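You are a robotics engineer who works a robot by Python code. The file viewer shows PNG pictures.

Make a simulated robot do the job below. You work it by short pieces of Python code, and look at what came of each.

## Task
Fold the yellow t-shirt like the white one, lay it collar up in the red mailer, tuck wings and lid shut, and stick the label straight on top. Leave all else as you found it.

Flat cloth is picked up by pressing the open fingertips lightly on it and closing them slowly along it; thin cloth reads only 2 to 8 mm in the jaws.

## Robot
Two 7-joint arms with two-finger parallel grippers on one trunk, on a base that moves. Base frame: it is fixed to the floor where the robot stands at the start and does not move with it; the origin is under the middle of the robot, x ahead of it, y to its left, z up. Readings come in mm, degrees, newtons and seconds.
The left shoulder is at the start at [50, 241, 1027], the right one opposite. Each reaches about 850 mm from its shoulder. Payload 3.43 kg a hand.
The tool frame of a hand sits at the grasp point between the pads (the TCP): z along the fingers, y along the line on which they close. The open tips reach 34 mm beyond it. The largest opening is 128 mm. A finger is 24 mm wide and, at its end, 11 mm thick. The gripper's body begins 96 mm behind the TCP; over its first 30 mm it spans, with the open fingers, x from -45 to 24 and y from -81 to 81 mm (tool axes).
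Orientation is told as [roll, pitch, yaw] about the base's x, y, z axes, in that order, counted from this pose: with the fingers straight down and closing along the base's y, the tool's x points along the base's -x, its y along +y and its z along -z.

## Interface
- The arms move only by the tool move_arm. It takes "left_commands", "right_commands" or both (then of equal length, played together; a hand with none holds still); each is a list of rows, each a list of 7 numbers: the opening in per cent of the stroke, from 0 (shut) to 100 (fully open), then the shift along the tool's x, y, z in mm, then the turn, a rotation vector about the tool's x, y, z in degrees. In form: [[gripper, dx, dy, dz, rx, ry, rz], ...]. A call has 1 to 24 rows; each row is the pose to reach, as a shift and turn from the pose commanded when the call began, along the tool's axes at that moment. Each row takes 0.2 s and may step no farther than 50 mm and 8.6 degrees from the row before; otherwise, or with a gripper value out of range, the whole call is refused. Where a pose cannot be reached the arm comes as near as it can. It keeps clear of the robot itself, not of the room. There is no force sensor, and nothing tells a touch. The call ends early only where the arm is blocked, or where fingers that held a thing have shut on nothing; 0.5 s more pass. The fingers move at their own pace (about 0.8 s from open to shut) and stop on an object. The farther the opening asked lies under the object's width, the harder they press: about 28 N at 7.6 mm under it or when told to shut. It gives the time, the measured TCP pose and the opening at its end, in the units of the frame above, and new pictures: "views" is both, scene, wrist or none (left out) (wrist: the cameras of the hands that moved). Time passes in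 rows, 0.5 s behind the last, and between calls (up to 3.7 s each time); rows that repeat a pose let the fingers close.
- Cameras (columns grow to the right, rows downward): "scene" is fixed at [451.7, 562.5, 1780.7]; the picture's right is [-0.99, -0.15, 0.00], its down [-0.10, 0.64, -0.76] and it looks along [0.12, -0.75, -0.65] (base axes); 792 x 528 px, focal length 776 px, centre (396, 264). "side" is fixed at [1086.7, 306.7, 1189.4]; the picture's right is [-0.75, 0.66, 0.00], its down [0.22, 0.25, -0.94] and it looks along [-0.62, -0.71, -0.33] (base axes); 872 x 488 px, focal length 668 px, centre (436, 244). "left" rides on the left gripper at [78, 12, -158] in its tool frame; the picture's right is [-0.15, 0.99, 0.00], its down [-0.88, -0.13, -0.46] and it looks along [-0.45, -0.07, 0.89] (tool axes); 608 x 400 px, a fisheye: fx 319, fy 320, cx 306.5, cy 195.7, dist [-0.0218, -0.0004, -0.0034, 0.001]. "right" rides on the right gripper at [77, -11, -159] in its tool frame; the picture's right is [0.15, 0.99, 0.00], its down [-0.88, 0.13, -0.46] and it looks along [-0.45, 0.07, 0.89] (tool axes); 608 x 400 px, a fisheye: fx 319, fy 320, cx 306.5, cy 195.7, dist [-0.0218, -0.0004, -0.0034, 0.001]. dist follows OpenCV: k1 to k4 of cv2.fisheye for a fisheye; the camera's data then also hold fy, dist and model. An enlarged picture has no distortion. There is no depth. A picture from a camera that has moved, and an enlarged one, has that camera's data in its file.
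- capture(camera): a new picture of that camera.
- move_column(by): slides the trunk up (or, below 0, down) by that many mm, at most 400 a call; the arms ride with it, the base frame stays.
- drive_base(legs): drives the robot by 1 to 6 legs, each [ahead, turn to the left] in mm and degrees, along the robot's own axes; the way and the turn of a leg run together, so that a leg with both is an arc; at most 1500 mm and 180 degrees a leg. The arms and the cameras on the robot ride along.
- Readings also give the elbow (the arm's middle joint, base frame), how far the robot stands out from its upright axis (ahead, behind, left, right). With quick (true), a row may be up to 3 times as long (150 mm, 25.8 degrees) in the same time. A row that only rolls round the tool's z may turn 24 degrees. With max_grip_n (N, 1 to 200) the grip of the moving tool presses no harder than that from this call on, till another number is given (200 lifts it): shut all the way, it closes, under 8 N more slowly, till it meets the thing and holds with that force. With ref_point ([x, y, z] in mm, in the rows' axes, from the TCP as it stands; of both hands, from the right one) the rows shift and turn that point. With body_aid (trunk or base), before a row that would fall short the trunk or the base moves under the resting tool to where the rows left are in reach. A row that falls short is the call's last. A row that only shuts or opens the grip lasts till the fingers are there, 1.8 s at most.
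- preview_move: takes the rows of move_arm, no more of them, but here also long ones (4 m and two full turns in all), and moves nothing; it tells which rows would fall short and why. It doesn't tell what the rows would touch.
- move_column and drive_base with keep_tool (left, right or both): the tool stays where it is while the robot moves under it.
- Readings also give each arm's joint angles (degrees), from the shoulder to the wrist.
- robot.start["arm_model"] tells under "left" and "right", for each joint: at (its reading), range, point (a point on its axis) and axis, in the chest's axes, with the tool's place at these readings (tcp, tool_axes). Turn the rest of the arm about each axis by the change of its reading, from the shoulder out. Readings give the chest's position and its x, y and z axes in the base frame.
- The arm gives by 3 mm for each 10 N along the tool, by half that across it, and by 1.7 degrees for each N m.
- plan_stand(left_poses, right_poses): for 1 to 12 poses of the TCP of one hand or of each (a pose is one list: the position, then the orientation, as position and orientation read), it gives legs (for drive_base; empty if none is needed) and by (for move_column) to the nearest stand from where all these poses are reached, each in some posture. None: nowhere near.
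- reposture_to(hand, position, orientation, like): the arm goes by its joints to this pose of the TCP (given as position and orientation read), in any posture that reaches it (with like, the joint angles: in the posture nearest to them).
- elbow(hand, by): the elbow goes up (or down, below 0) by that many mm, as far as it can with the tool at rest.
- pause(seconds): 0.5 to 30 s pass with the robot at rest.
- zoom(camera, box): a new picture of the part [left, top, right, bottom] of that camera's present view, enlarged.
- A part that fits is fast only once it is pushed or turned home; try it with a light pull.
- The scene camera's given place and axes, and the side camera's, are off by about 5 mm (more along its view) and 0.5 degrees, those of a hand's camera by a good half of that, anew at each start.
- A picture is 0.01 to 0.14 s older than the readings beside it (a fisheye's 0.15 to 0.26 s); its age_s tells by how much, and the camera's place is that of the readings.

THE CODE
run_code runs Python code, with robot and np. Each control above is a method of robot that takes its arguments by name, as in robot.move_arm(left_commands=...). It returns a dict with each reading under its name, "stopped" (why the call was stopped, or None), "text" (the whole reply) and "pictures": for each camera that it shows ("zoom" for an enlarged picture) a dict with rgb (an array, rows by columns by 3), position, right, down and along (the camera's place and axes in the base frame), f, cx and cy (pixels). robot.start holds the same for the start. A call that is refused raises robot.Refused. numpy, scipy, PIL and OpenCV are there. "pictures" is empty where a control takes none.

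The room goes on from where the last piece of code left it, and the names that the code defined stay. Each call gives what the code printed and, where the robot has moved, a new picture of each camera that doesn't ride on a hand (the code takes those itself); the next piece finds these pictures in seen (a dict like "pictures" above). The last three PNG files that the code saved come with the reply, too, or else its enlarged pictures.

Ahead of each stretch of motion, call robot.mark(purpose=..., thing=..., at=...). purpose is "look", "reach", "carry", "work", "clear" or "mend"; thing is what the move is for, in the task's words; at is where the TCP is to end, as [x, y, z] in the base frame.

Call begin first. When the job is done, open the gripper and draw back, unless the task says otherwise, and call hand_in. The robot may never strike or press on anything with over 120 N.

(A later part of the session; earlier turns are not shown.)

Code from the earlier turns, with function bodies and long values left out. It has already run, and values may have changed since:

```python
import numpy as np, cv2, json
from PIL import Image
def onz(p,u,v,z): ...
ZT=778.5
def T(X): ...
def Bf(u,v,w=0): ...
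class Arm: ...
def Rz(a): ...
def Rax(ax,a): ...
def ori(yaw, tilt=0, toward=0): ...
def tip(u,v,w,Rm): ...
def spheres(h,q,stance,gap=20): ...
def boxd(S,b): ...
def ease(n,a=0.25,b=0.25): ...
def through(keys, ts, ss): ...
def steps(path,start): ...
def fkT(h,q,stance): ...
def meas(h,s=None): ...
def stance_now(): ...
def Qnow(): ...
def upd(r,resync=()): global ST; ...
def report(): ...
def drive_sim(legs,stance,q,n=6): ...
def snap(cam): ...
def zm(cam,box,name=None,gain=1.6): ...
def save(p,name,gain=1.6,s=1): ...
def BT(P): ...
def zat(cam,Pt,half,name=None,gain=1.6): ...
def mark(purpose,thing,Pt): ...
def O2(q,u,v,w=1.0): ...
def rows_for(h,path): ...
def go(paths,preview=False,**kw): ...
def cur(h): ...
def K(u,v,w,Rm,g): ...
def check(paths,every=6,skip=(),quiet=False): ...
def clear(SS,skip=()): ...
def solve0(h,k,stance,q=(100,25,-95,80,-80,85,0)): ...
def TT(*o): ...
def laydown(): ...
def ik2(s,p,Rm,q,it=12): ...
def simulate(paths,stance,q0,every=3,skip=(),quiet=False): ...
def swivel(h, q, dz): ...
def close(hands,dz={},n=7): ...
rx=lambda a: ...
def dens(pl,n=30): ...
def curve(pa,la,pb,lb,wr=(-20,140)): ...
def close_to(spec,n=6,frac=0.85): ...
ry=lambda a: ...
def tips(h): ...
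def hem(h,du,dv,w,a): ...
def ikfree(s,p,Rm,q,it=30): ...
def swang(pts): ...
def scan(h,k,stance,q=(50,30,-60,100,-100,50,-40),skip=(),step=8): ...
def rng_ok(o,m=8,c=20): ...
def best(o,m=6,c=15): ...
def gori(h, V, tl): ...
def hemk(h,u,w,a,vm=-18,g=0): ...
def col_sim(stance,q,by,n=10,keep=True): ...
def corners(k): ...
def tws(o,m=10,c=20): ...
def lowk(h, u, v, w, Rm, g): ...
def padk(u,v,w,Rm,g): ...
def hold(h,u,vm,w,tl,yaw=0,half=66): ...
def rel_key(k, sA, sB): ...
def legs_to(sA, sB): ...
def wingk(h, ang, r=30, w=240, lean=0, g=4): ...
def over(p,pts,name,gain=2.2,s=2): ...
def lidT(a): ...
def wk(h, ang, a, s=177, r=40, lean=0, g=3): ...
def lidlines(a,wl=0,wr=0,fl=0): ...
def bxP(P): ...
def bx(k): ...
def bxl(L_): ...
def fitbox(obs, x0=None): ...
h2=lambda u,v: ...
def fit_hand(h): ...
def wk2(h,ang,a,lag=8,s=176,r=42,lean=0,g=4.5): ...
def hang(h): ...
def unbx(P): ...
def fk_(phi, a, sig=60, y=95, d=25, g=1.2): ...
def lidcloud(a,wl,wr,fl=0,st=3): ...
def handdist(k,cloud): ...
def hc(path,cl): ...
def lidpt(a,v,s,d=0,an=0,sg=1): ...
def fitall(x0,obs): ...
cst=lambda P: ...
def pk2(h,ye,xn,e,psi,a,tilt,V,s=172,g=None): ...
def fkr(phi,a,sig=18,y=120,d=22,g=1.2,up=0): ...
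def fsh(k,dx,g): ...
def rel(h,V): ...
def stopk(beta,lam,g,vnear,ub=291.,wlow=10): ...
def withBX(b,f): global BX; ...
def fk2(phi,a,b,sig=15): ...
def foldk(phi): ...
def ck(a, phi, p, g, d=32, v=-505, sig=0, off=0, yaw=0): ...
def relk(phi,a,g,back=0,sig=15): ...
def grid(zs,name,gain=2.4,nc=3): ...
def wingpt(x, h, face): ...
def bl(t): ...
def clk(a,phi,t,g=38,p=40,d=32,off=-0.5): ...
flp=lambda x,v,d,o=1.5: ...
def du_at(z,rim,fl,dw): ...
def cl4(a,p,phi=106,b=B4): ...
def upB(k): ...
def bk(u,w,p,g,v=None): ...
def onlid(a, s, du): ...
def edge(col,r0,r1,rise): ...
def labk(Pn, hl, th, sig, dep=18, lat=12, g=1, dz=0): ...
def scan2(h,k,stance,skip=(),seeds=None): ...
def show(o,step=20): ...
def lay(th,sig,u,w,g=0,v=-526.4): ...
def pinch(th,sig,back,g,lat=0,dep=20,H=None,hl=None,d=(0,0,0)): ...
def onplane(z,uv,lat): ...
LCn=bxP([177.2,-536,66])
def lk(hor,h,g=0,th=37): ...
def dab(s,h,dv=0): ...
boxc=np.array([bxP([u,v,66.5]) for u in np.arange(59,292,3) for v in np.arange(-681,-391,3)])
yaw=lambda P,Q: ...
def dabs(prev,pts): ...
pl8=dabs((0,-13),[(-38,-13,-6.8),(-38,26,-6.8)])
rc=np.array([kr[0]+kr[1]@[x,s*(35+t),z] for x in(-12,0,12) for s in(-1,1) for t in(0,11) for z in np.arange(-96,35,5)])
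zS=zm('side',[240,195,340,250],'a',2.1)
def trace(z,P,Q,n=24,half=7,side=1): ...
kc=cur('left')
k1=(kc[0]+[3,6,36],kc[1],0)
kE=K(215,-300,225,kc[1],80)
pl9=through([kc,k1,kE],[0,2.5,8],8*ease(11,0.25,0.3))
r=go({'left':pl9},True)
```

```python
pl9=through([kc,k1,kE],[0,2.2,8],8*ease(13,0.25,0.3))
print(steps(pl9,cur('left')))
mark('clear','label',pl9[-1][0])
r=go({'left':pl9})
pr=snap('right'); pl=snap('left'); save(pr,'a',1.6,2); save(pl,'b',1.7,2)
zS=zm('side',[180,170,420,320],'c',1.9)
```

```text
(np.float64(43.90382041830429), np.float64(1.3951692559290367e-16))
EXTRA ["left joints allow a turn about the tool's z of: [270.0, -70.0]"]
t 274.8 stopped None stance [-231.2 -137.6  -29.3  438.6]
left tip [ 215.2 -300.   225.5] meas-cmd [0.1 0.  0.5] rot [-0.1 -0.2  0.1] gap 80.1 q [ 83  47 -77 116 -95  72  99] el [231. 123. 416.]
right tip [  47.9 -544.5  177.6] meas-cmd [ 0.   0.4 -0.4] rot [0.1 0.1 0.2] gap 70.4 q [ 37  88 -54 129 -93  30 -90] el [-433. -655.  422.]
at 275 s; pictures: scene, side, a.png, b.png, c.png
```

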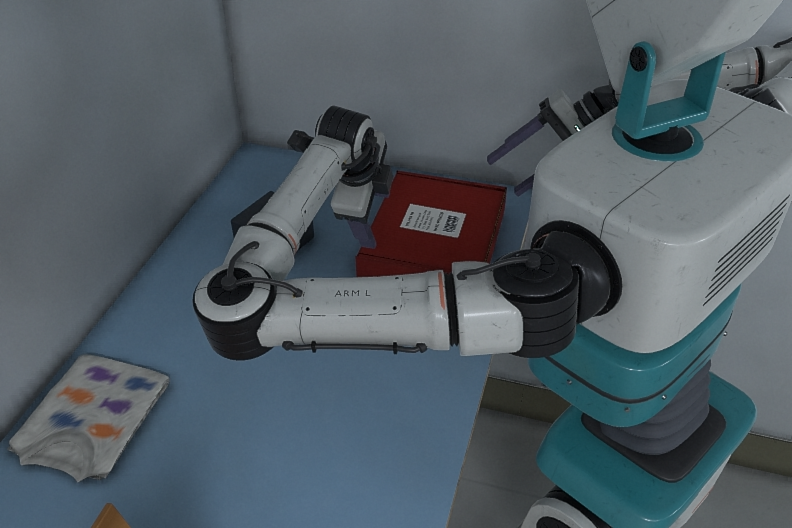

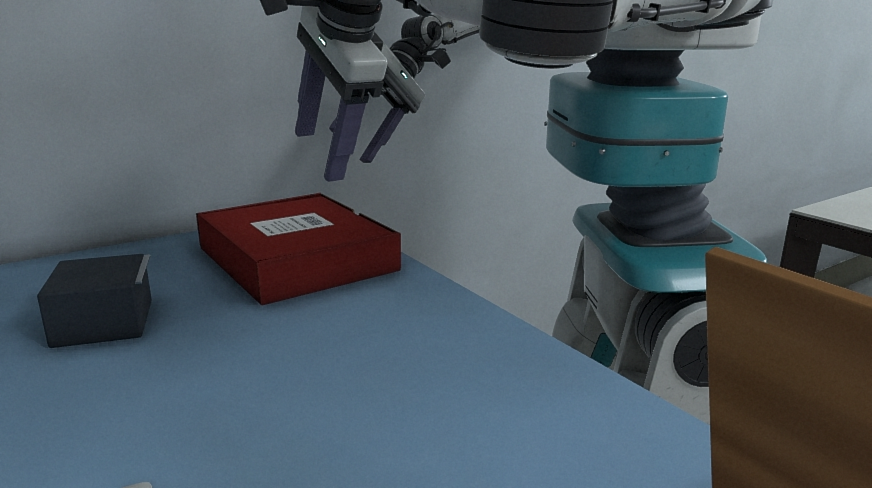

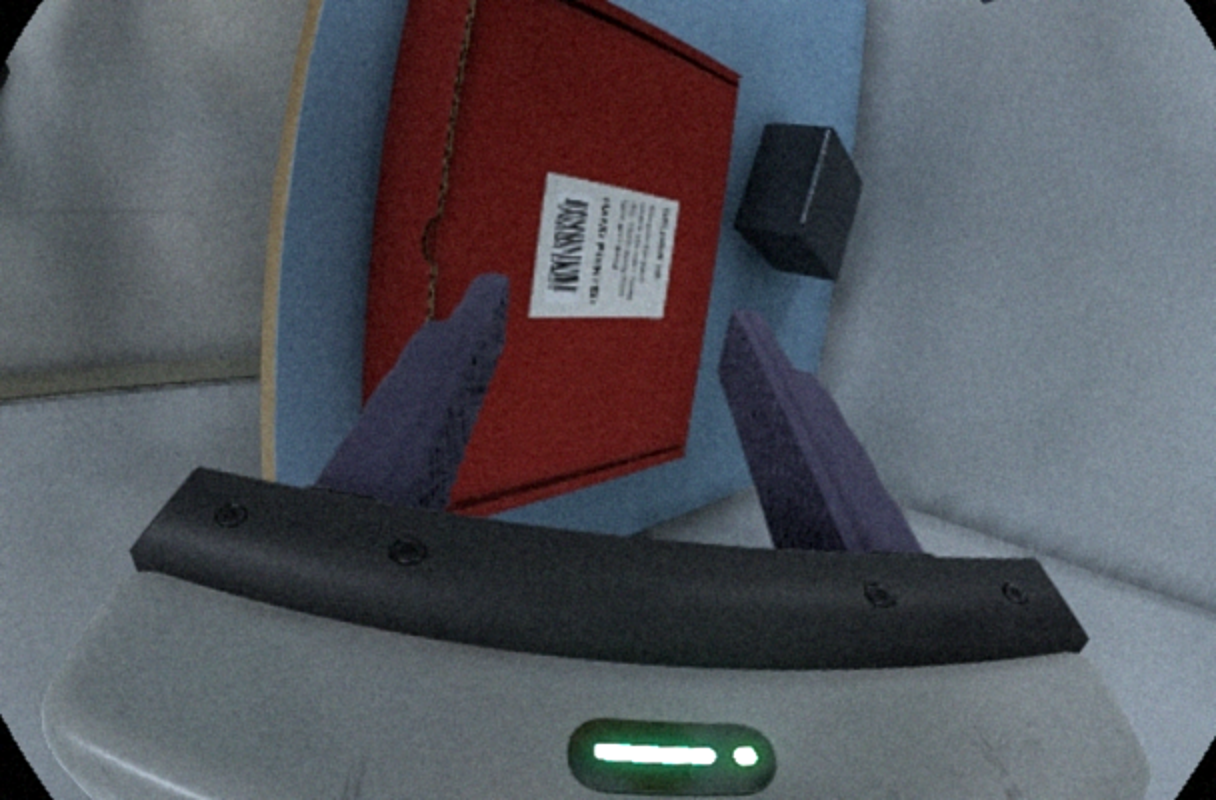

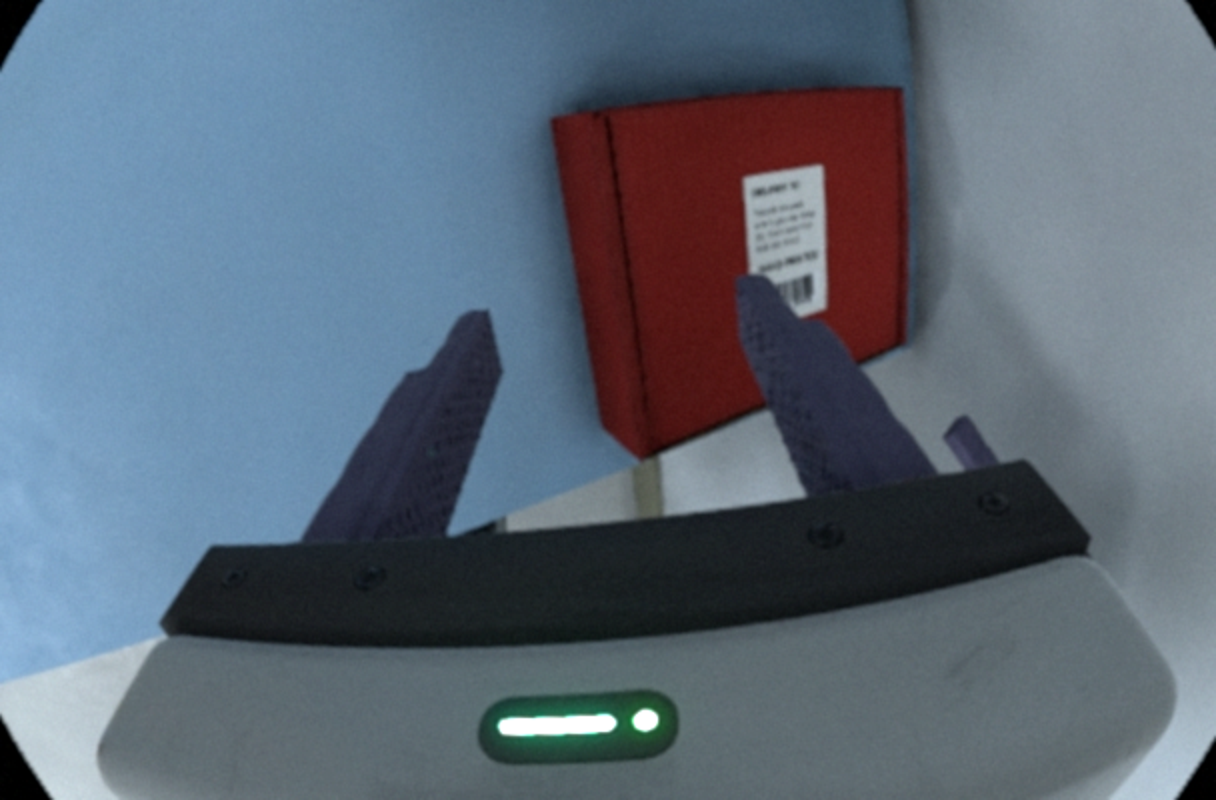

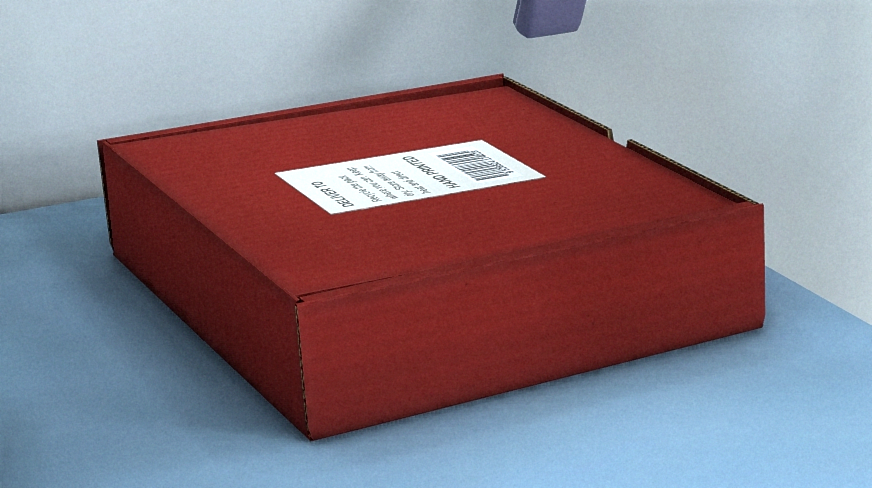

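```python
zc=zm('scene',[345,160,520,275],'a',2.0)
lab=[T(onz(zS,*uv,ZT+w)) for uv,w in(((331,214),66),((275,173),66),((486,139),64.5),((545,176),64.5))]
bx_=[T(onz(zS,*uv,ZT+67)) for uv in((296,302),(97,141),(503,74),(764,204))]
hd=lambda P,Q:np.degrees(np.arctan2(P[1]-Q[1],P[0]-Q[0]))
print('label',np.round(lab,1),hd(lab[0],lab[3]),hd(lab[1],lab[2])); print('box',hd(bx_[0],bx_[3]),hd(bx_[1],bx_[2]),np.mean(lab,0),np.mean(bx_,0))
s0=robot.start['pictures']; ps=snap('scene'); pS=snap('side')
I=np.hstack([s0['scene']['rgb'],ps['rgb']]); Image.fromarray(np.clip(I*1.5,0,255).astype(np.uint8)).save('b.png')
I=np.hstack([s0['side']['rgb'],pS['rgb']]); Image.fromarray(np.clip(I*1.5,0,255).astype(np.uint8)).save('c.png')
```

```text
label [[ 227.1 -485.9   66. ]
 [ 227.6 -563.1   66. ]
 [ 111.8 -562.4   64.5]
 [ 113.7 -486.5   64.5]] 0.32517718581483507 -0.3534209701133294
box 0.03499149714312901 0.8363655799842408 [ 170.1 -524.5   65.2] [ 167.7 -524.    67. ]
at 275 s; pictures: a.png, b.png, c.png
```

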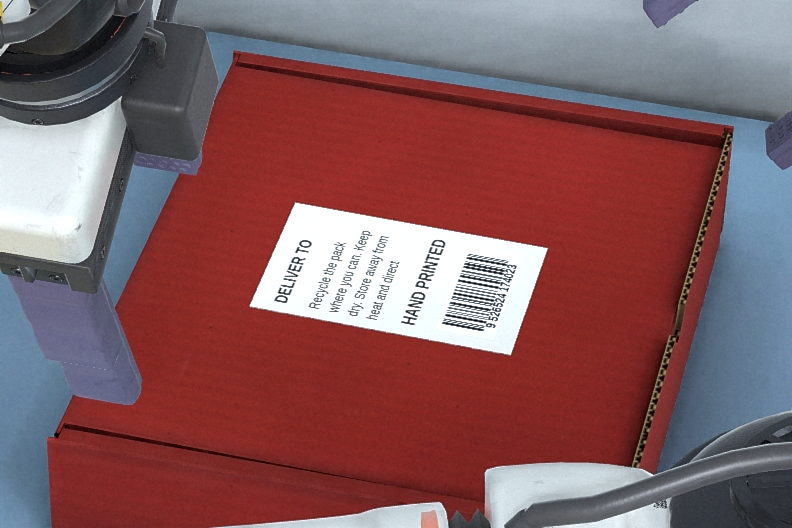

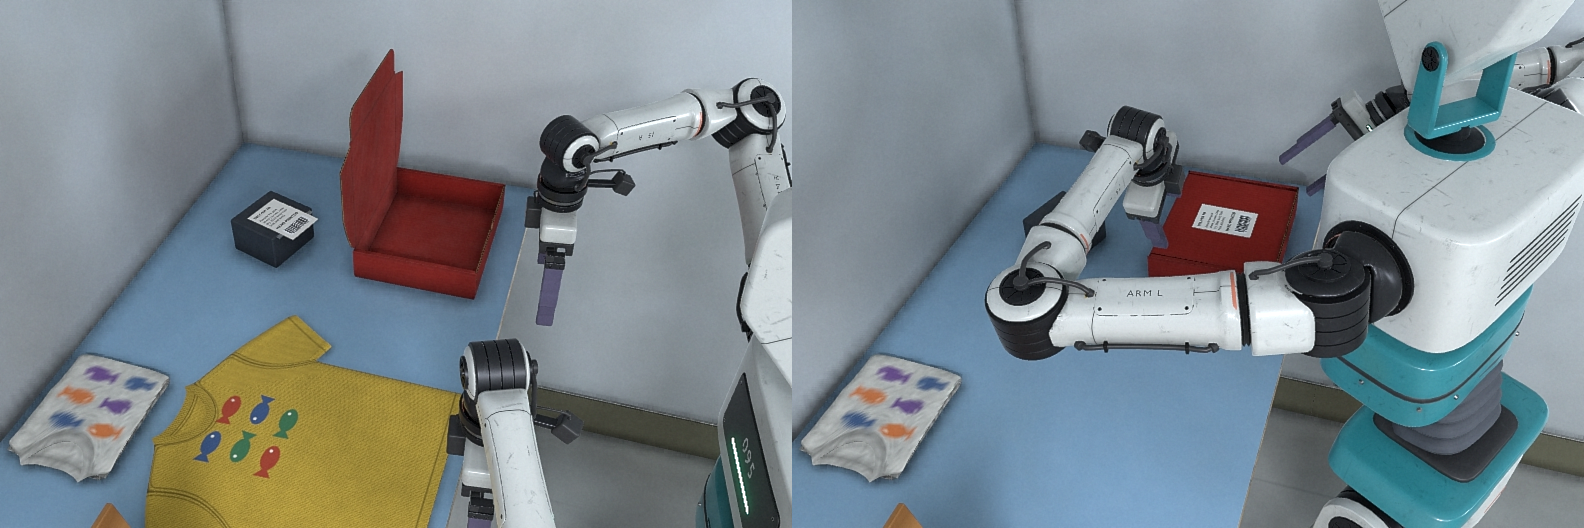

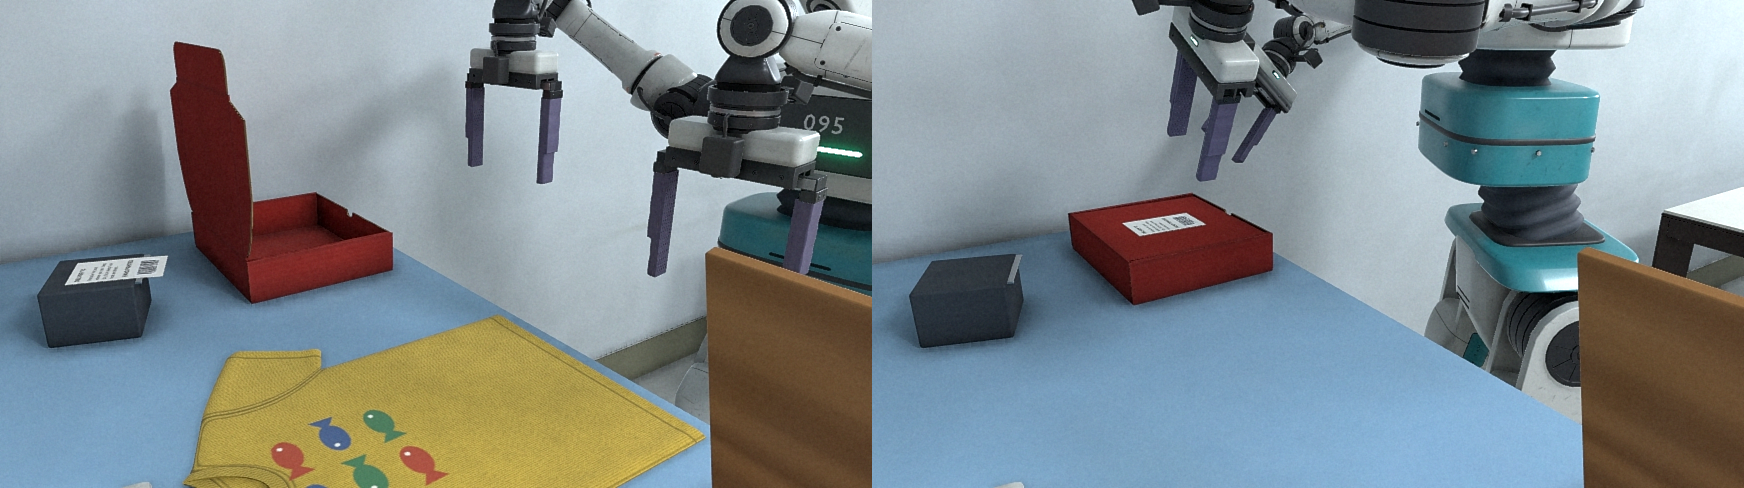

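Request:
hand_in()

```text
Handed in.
```

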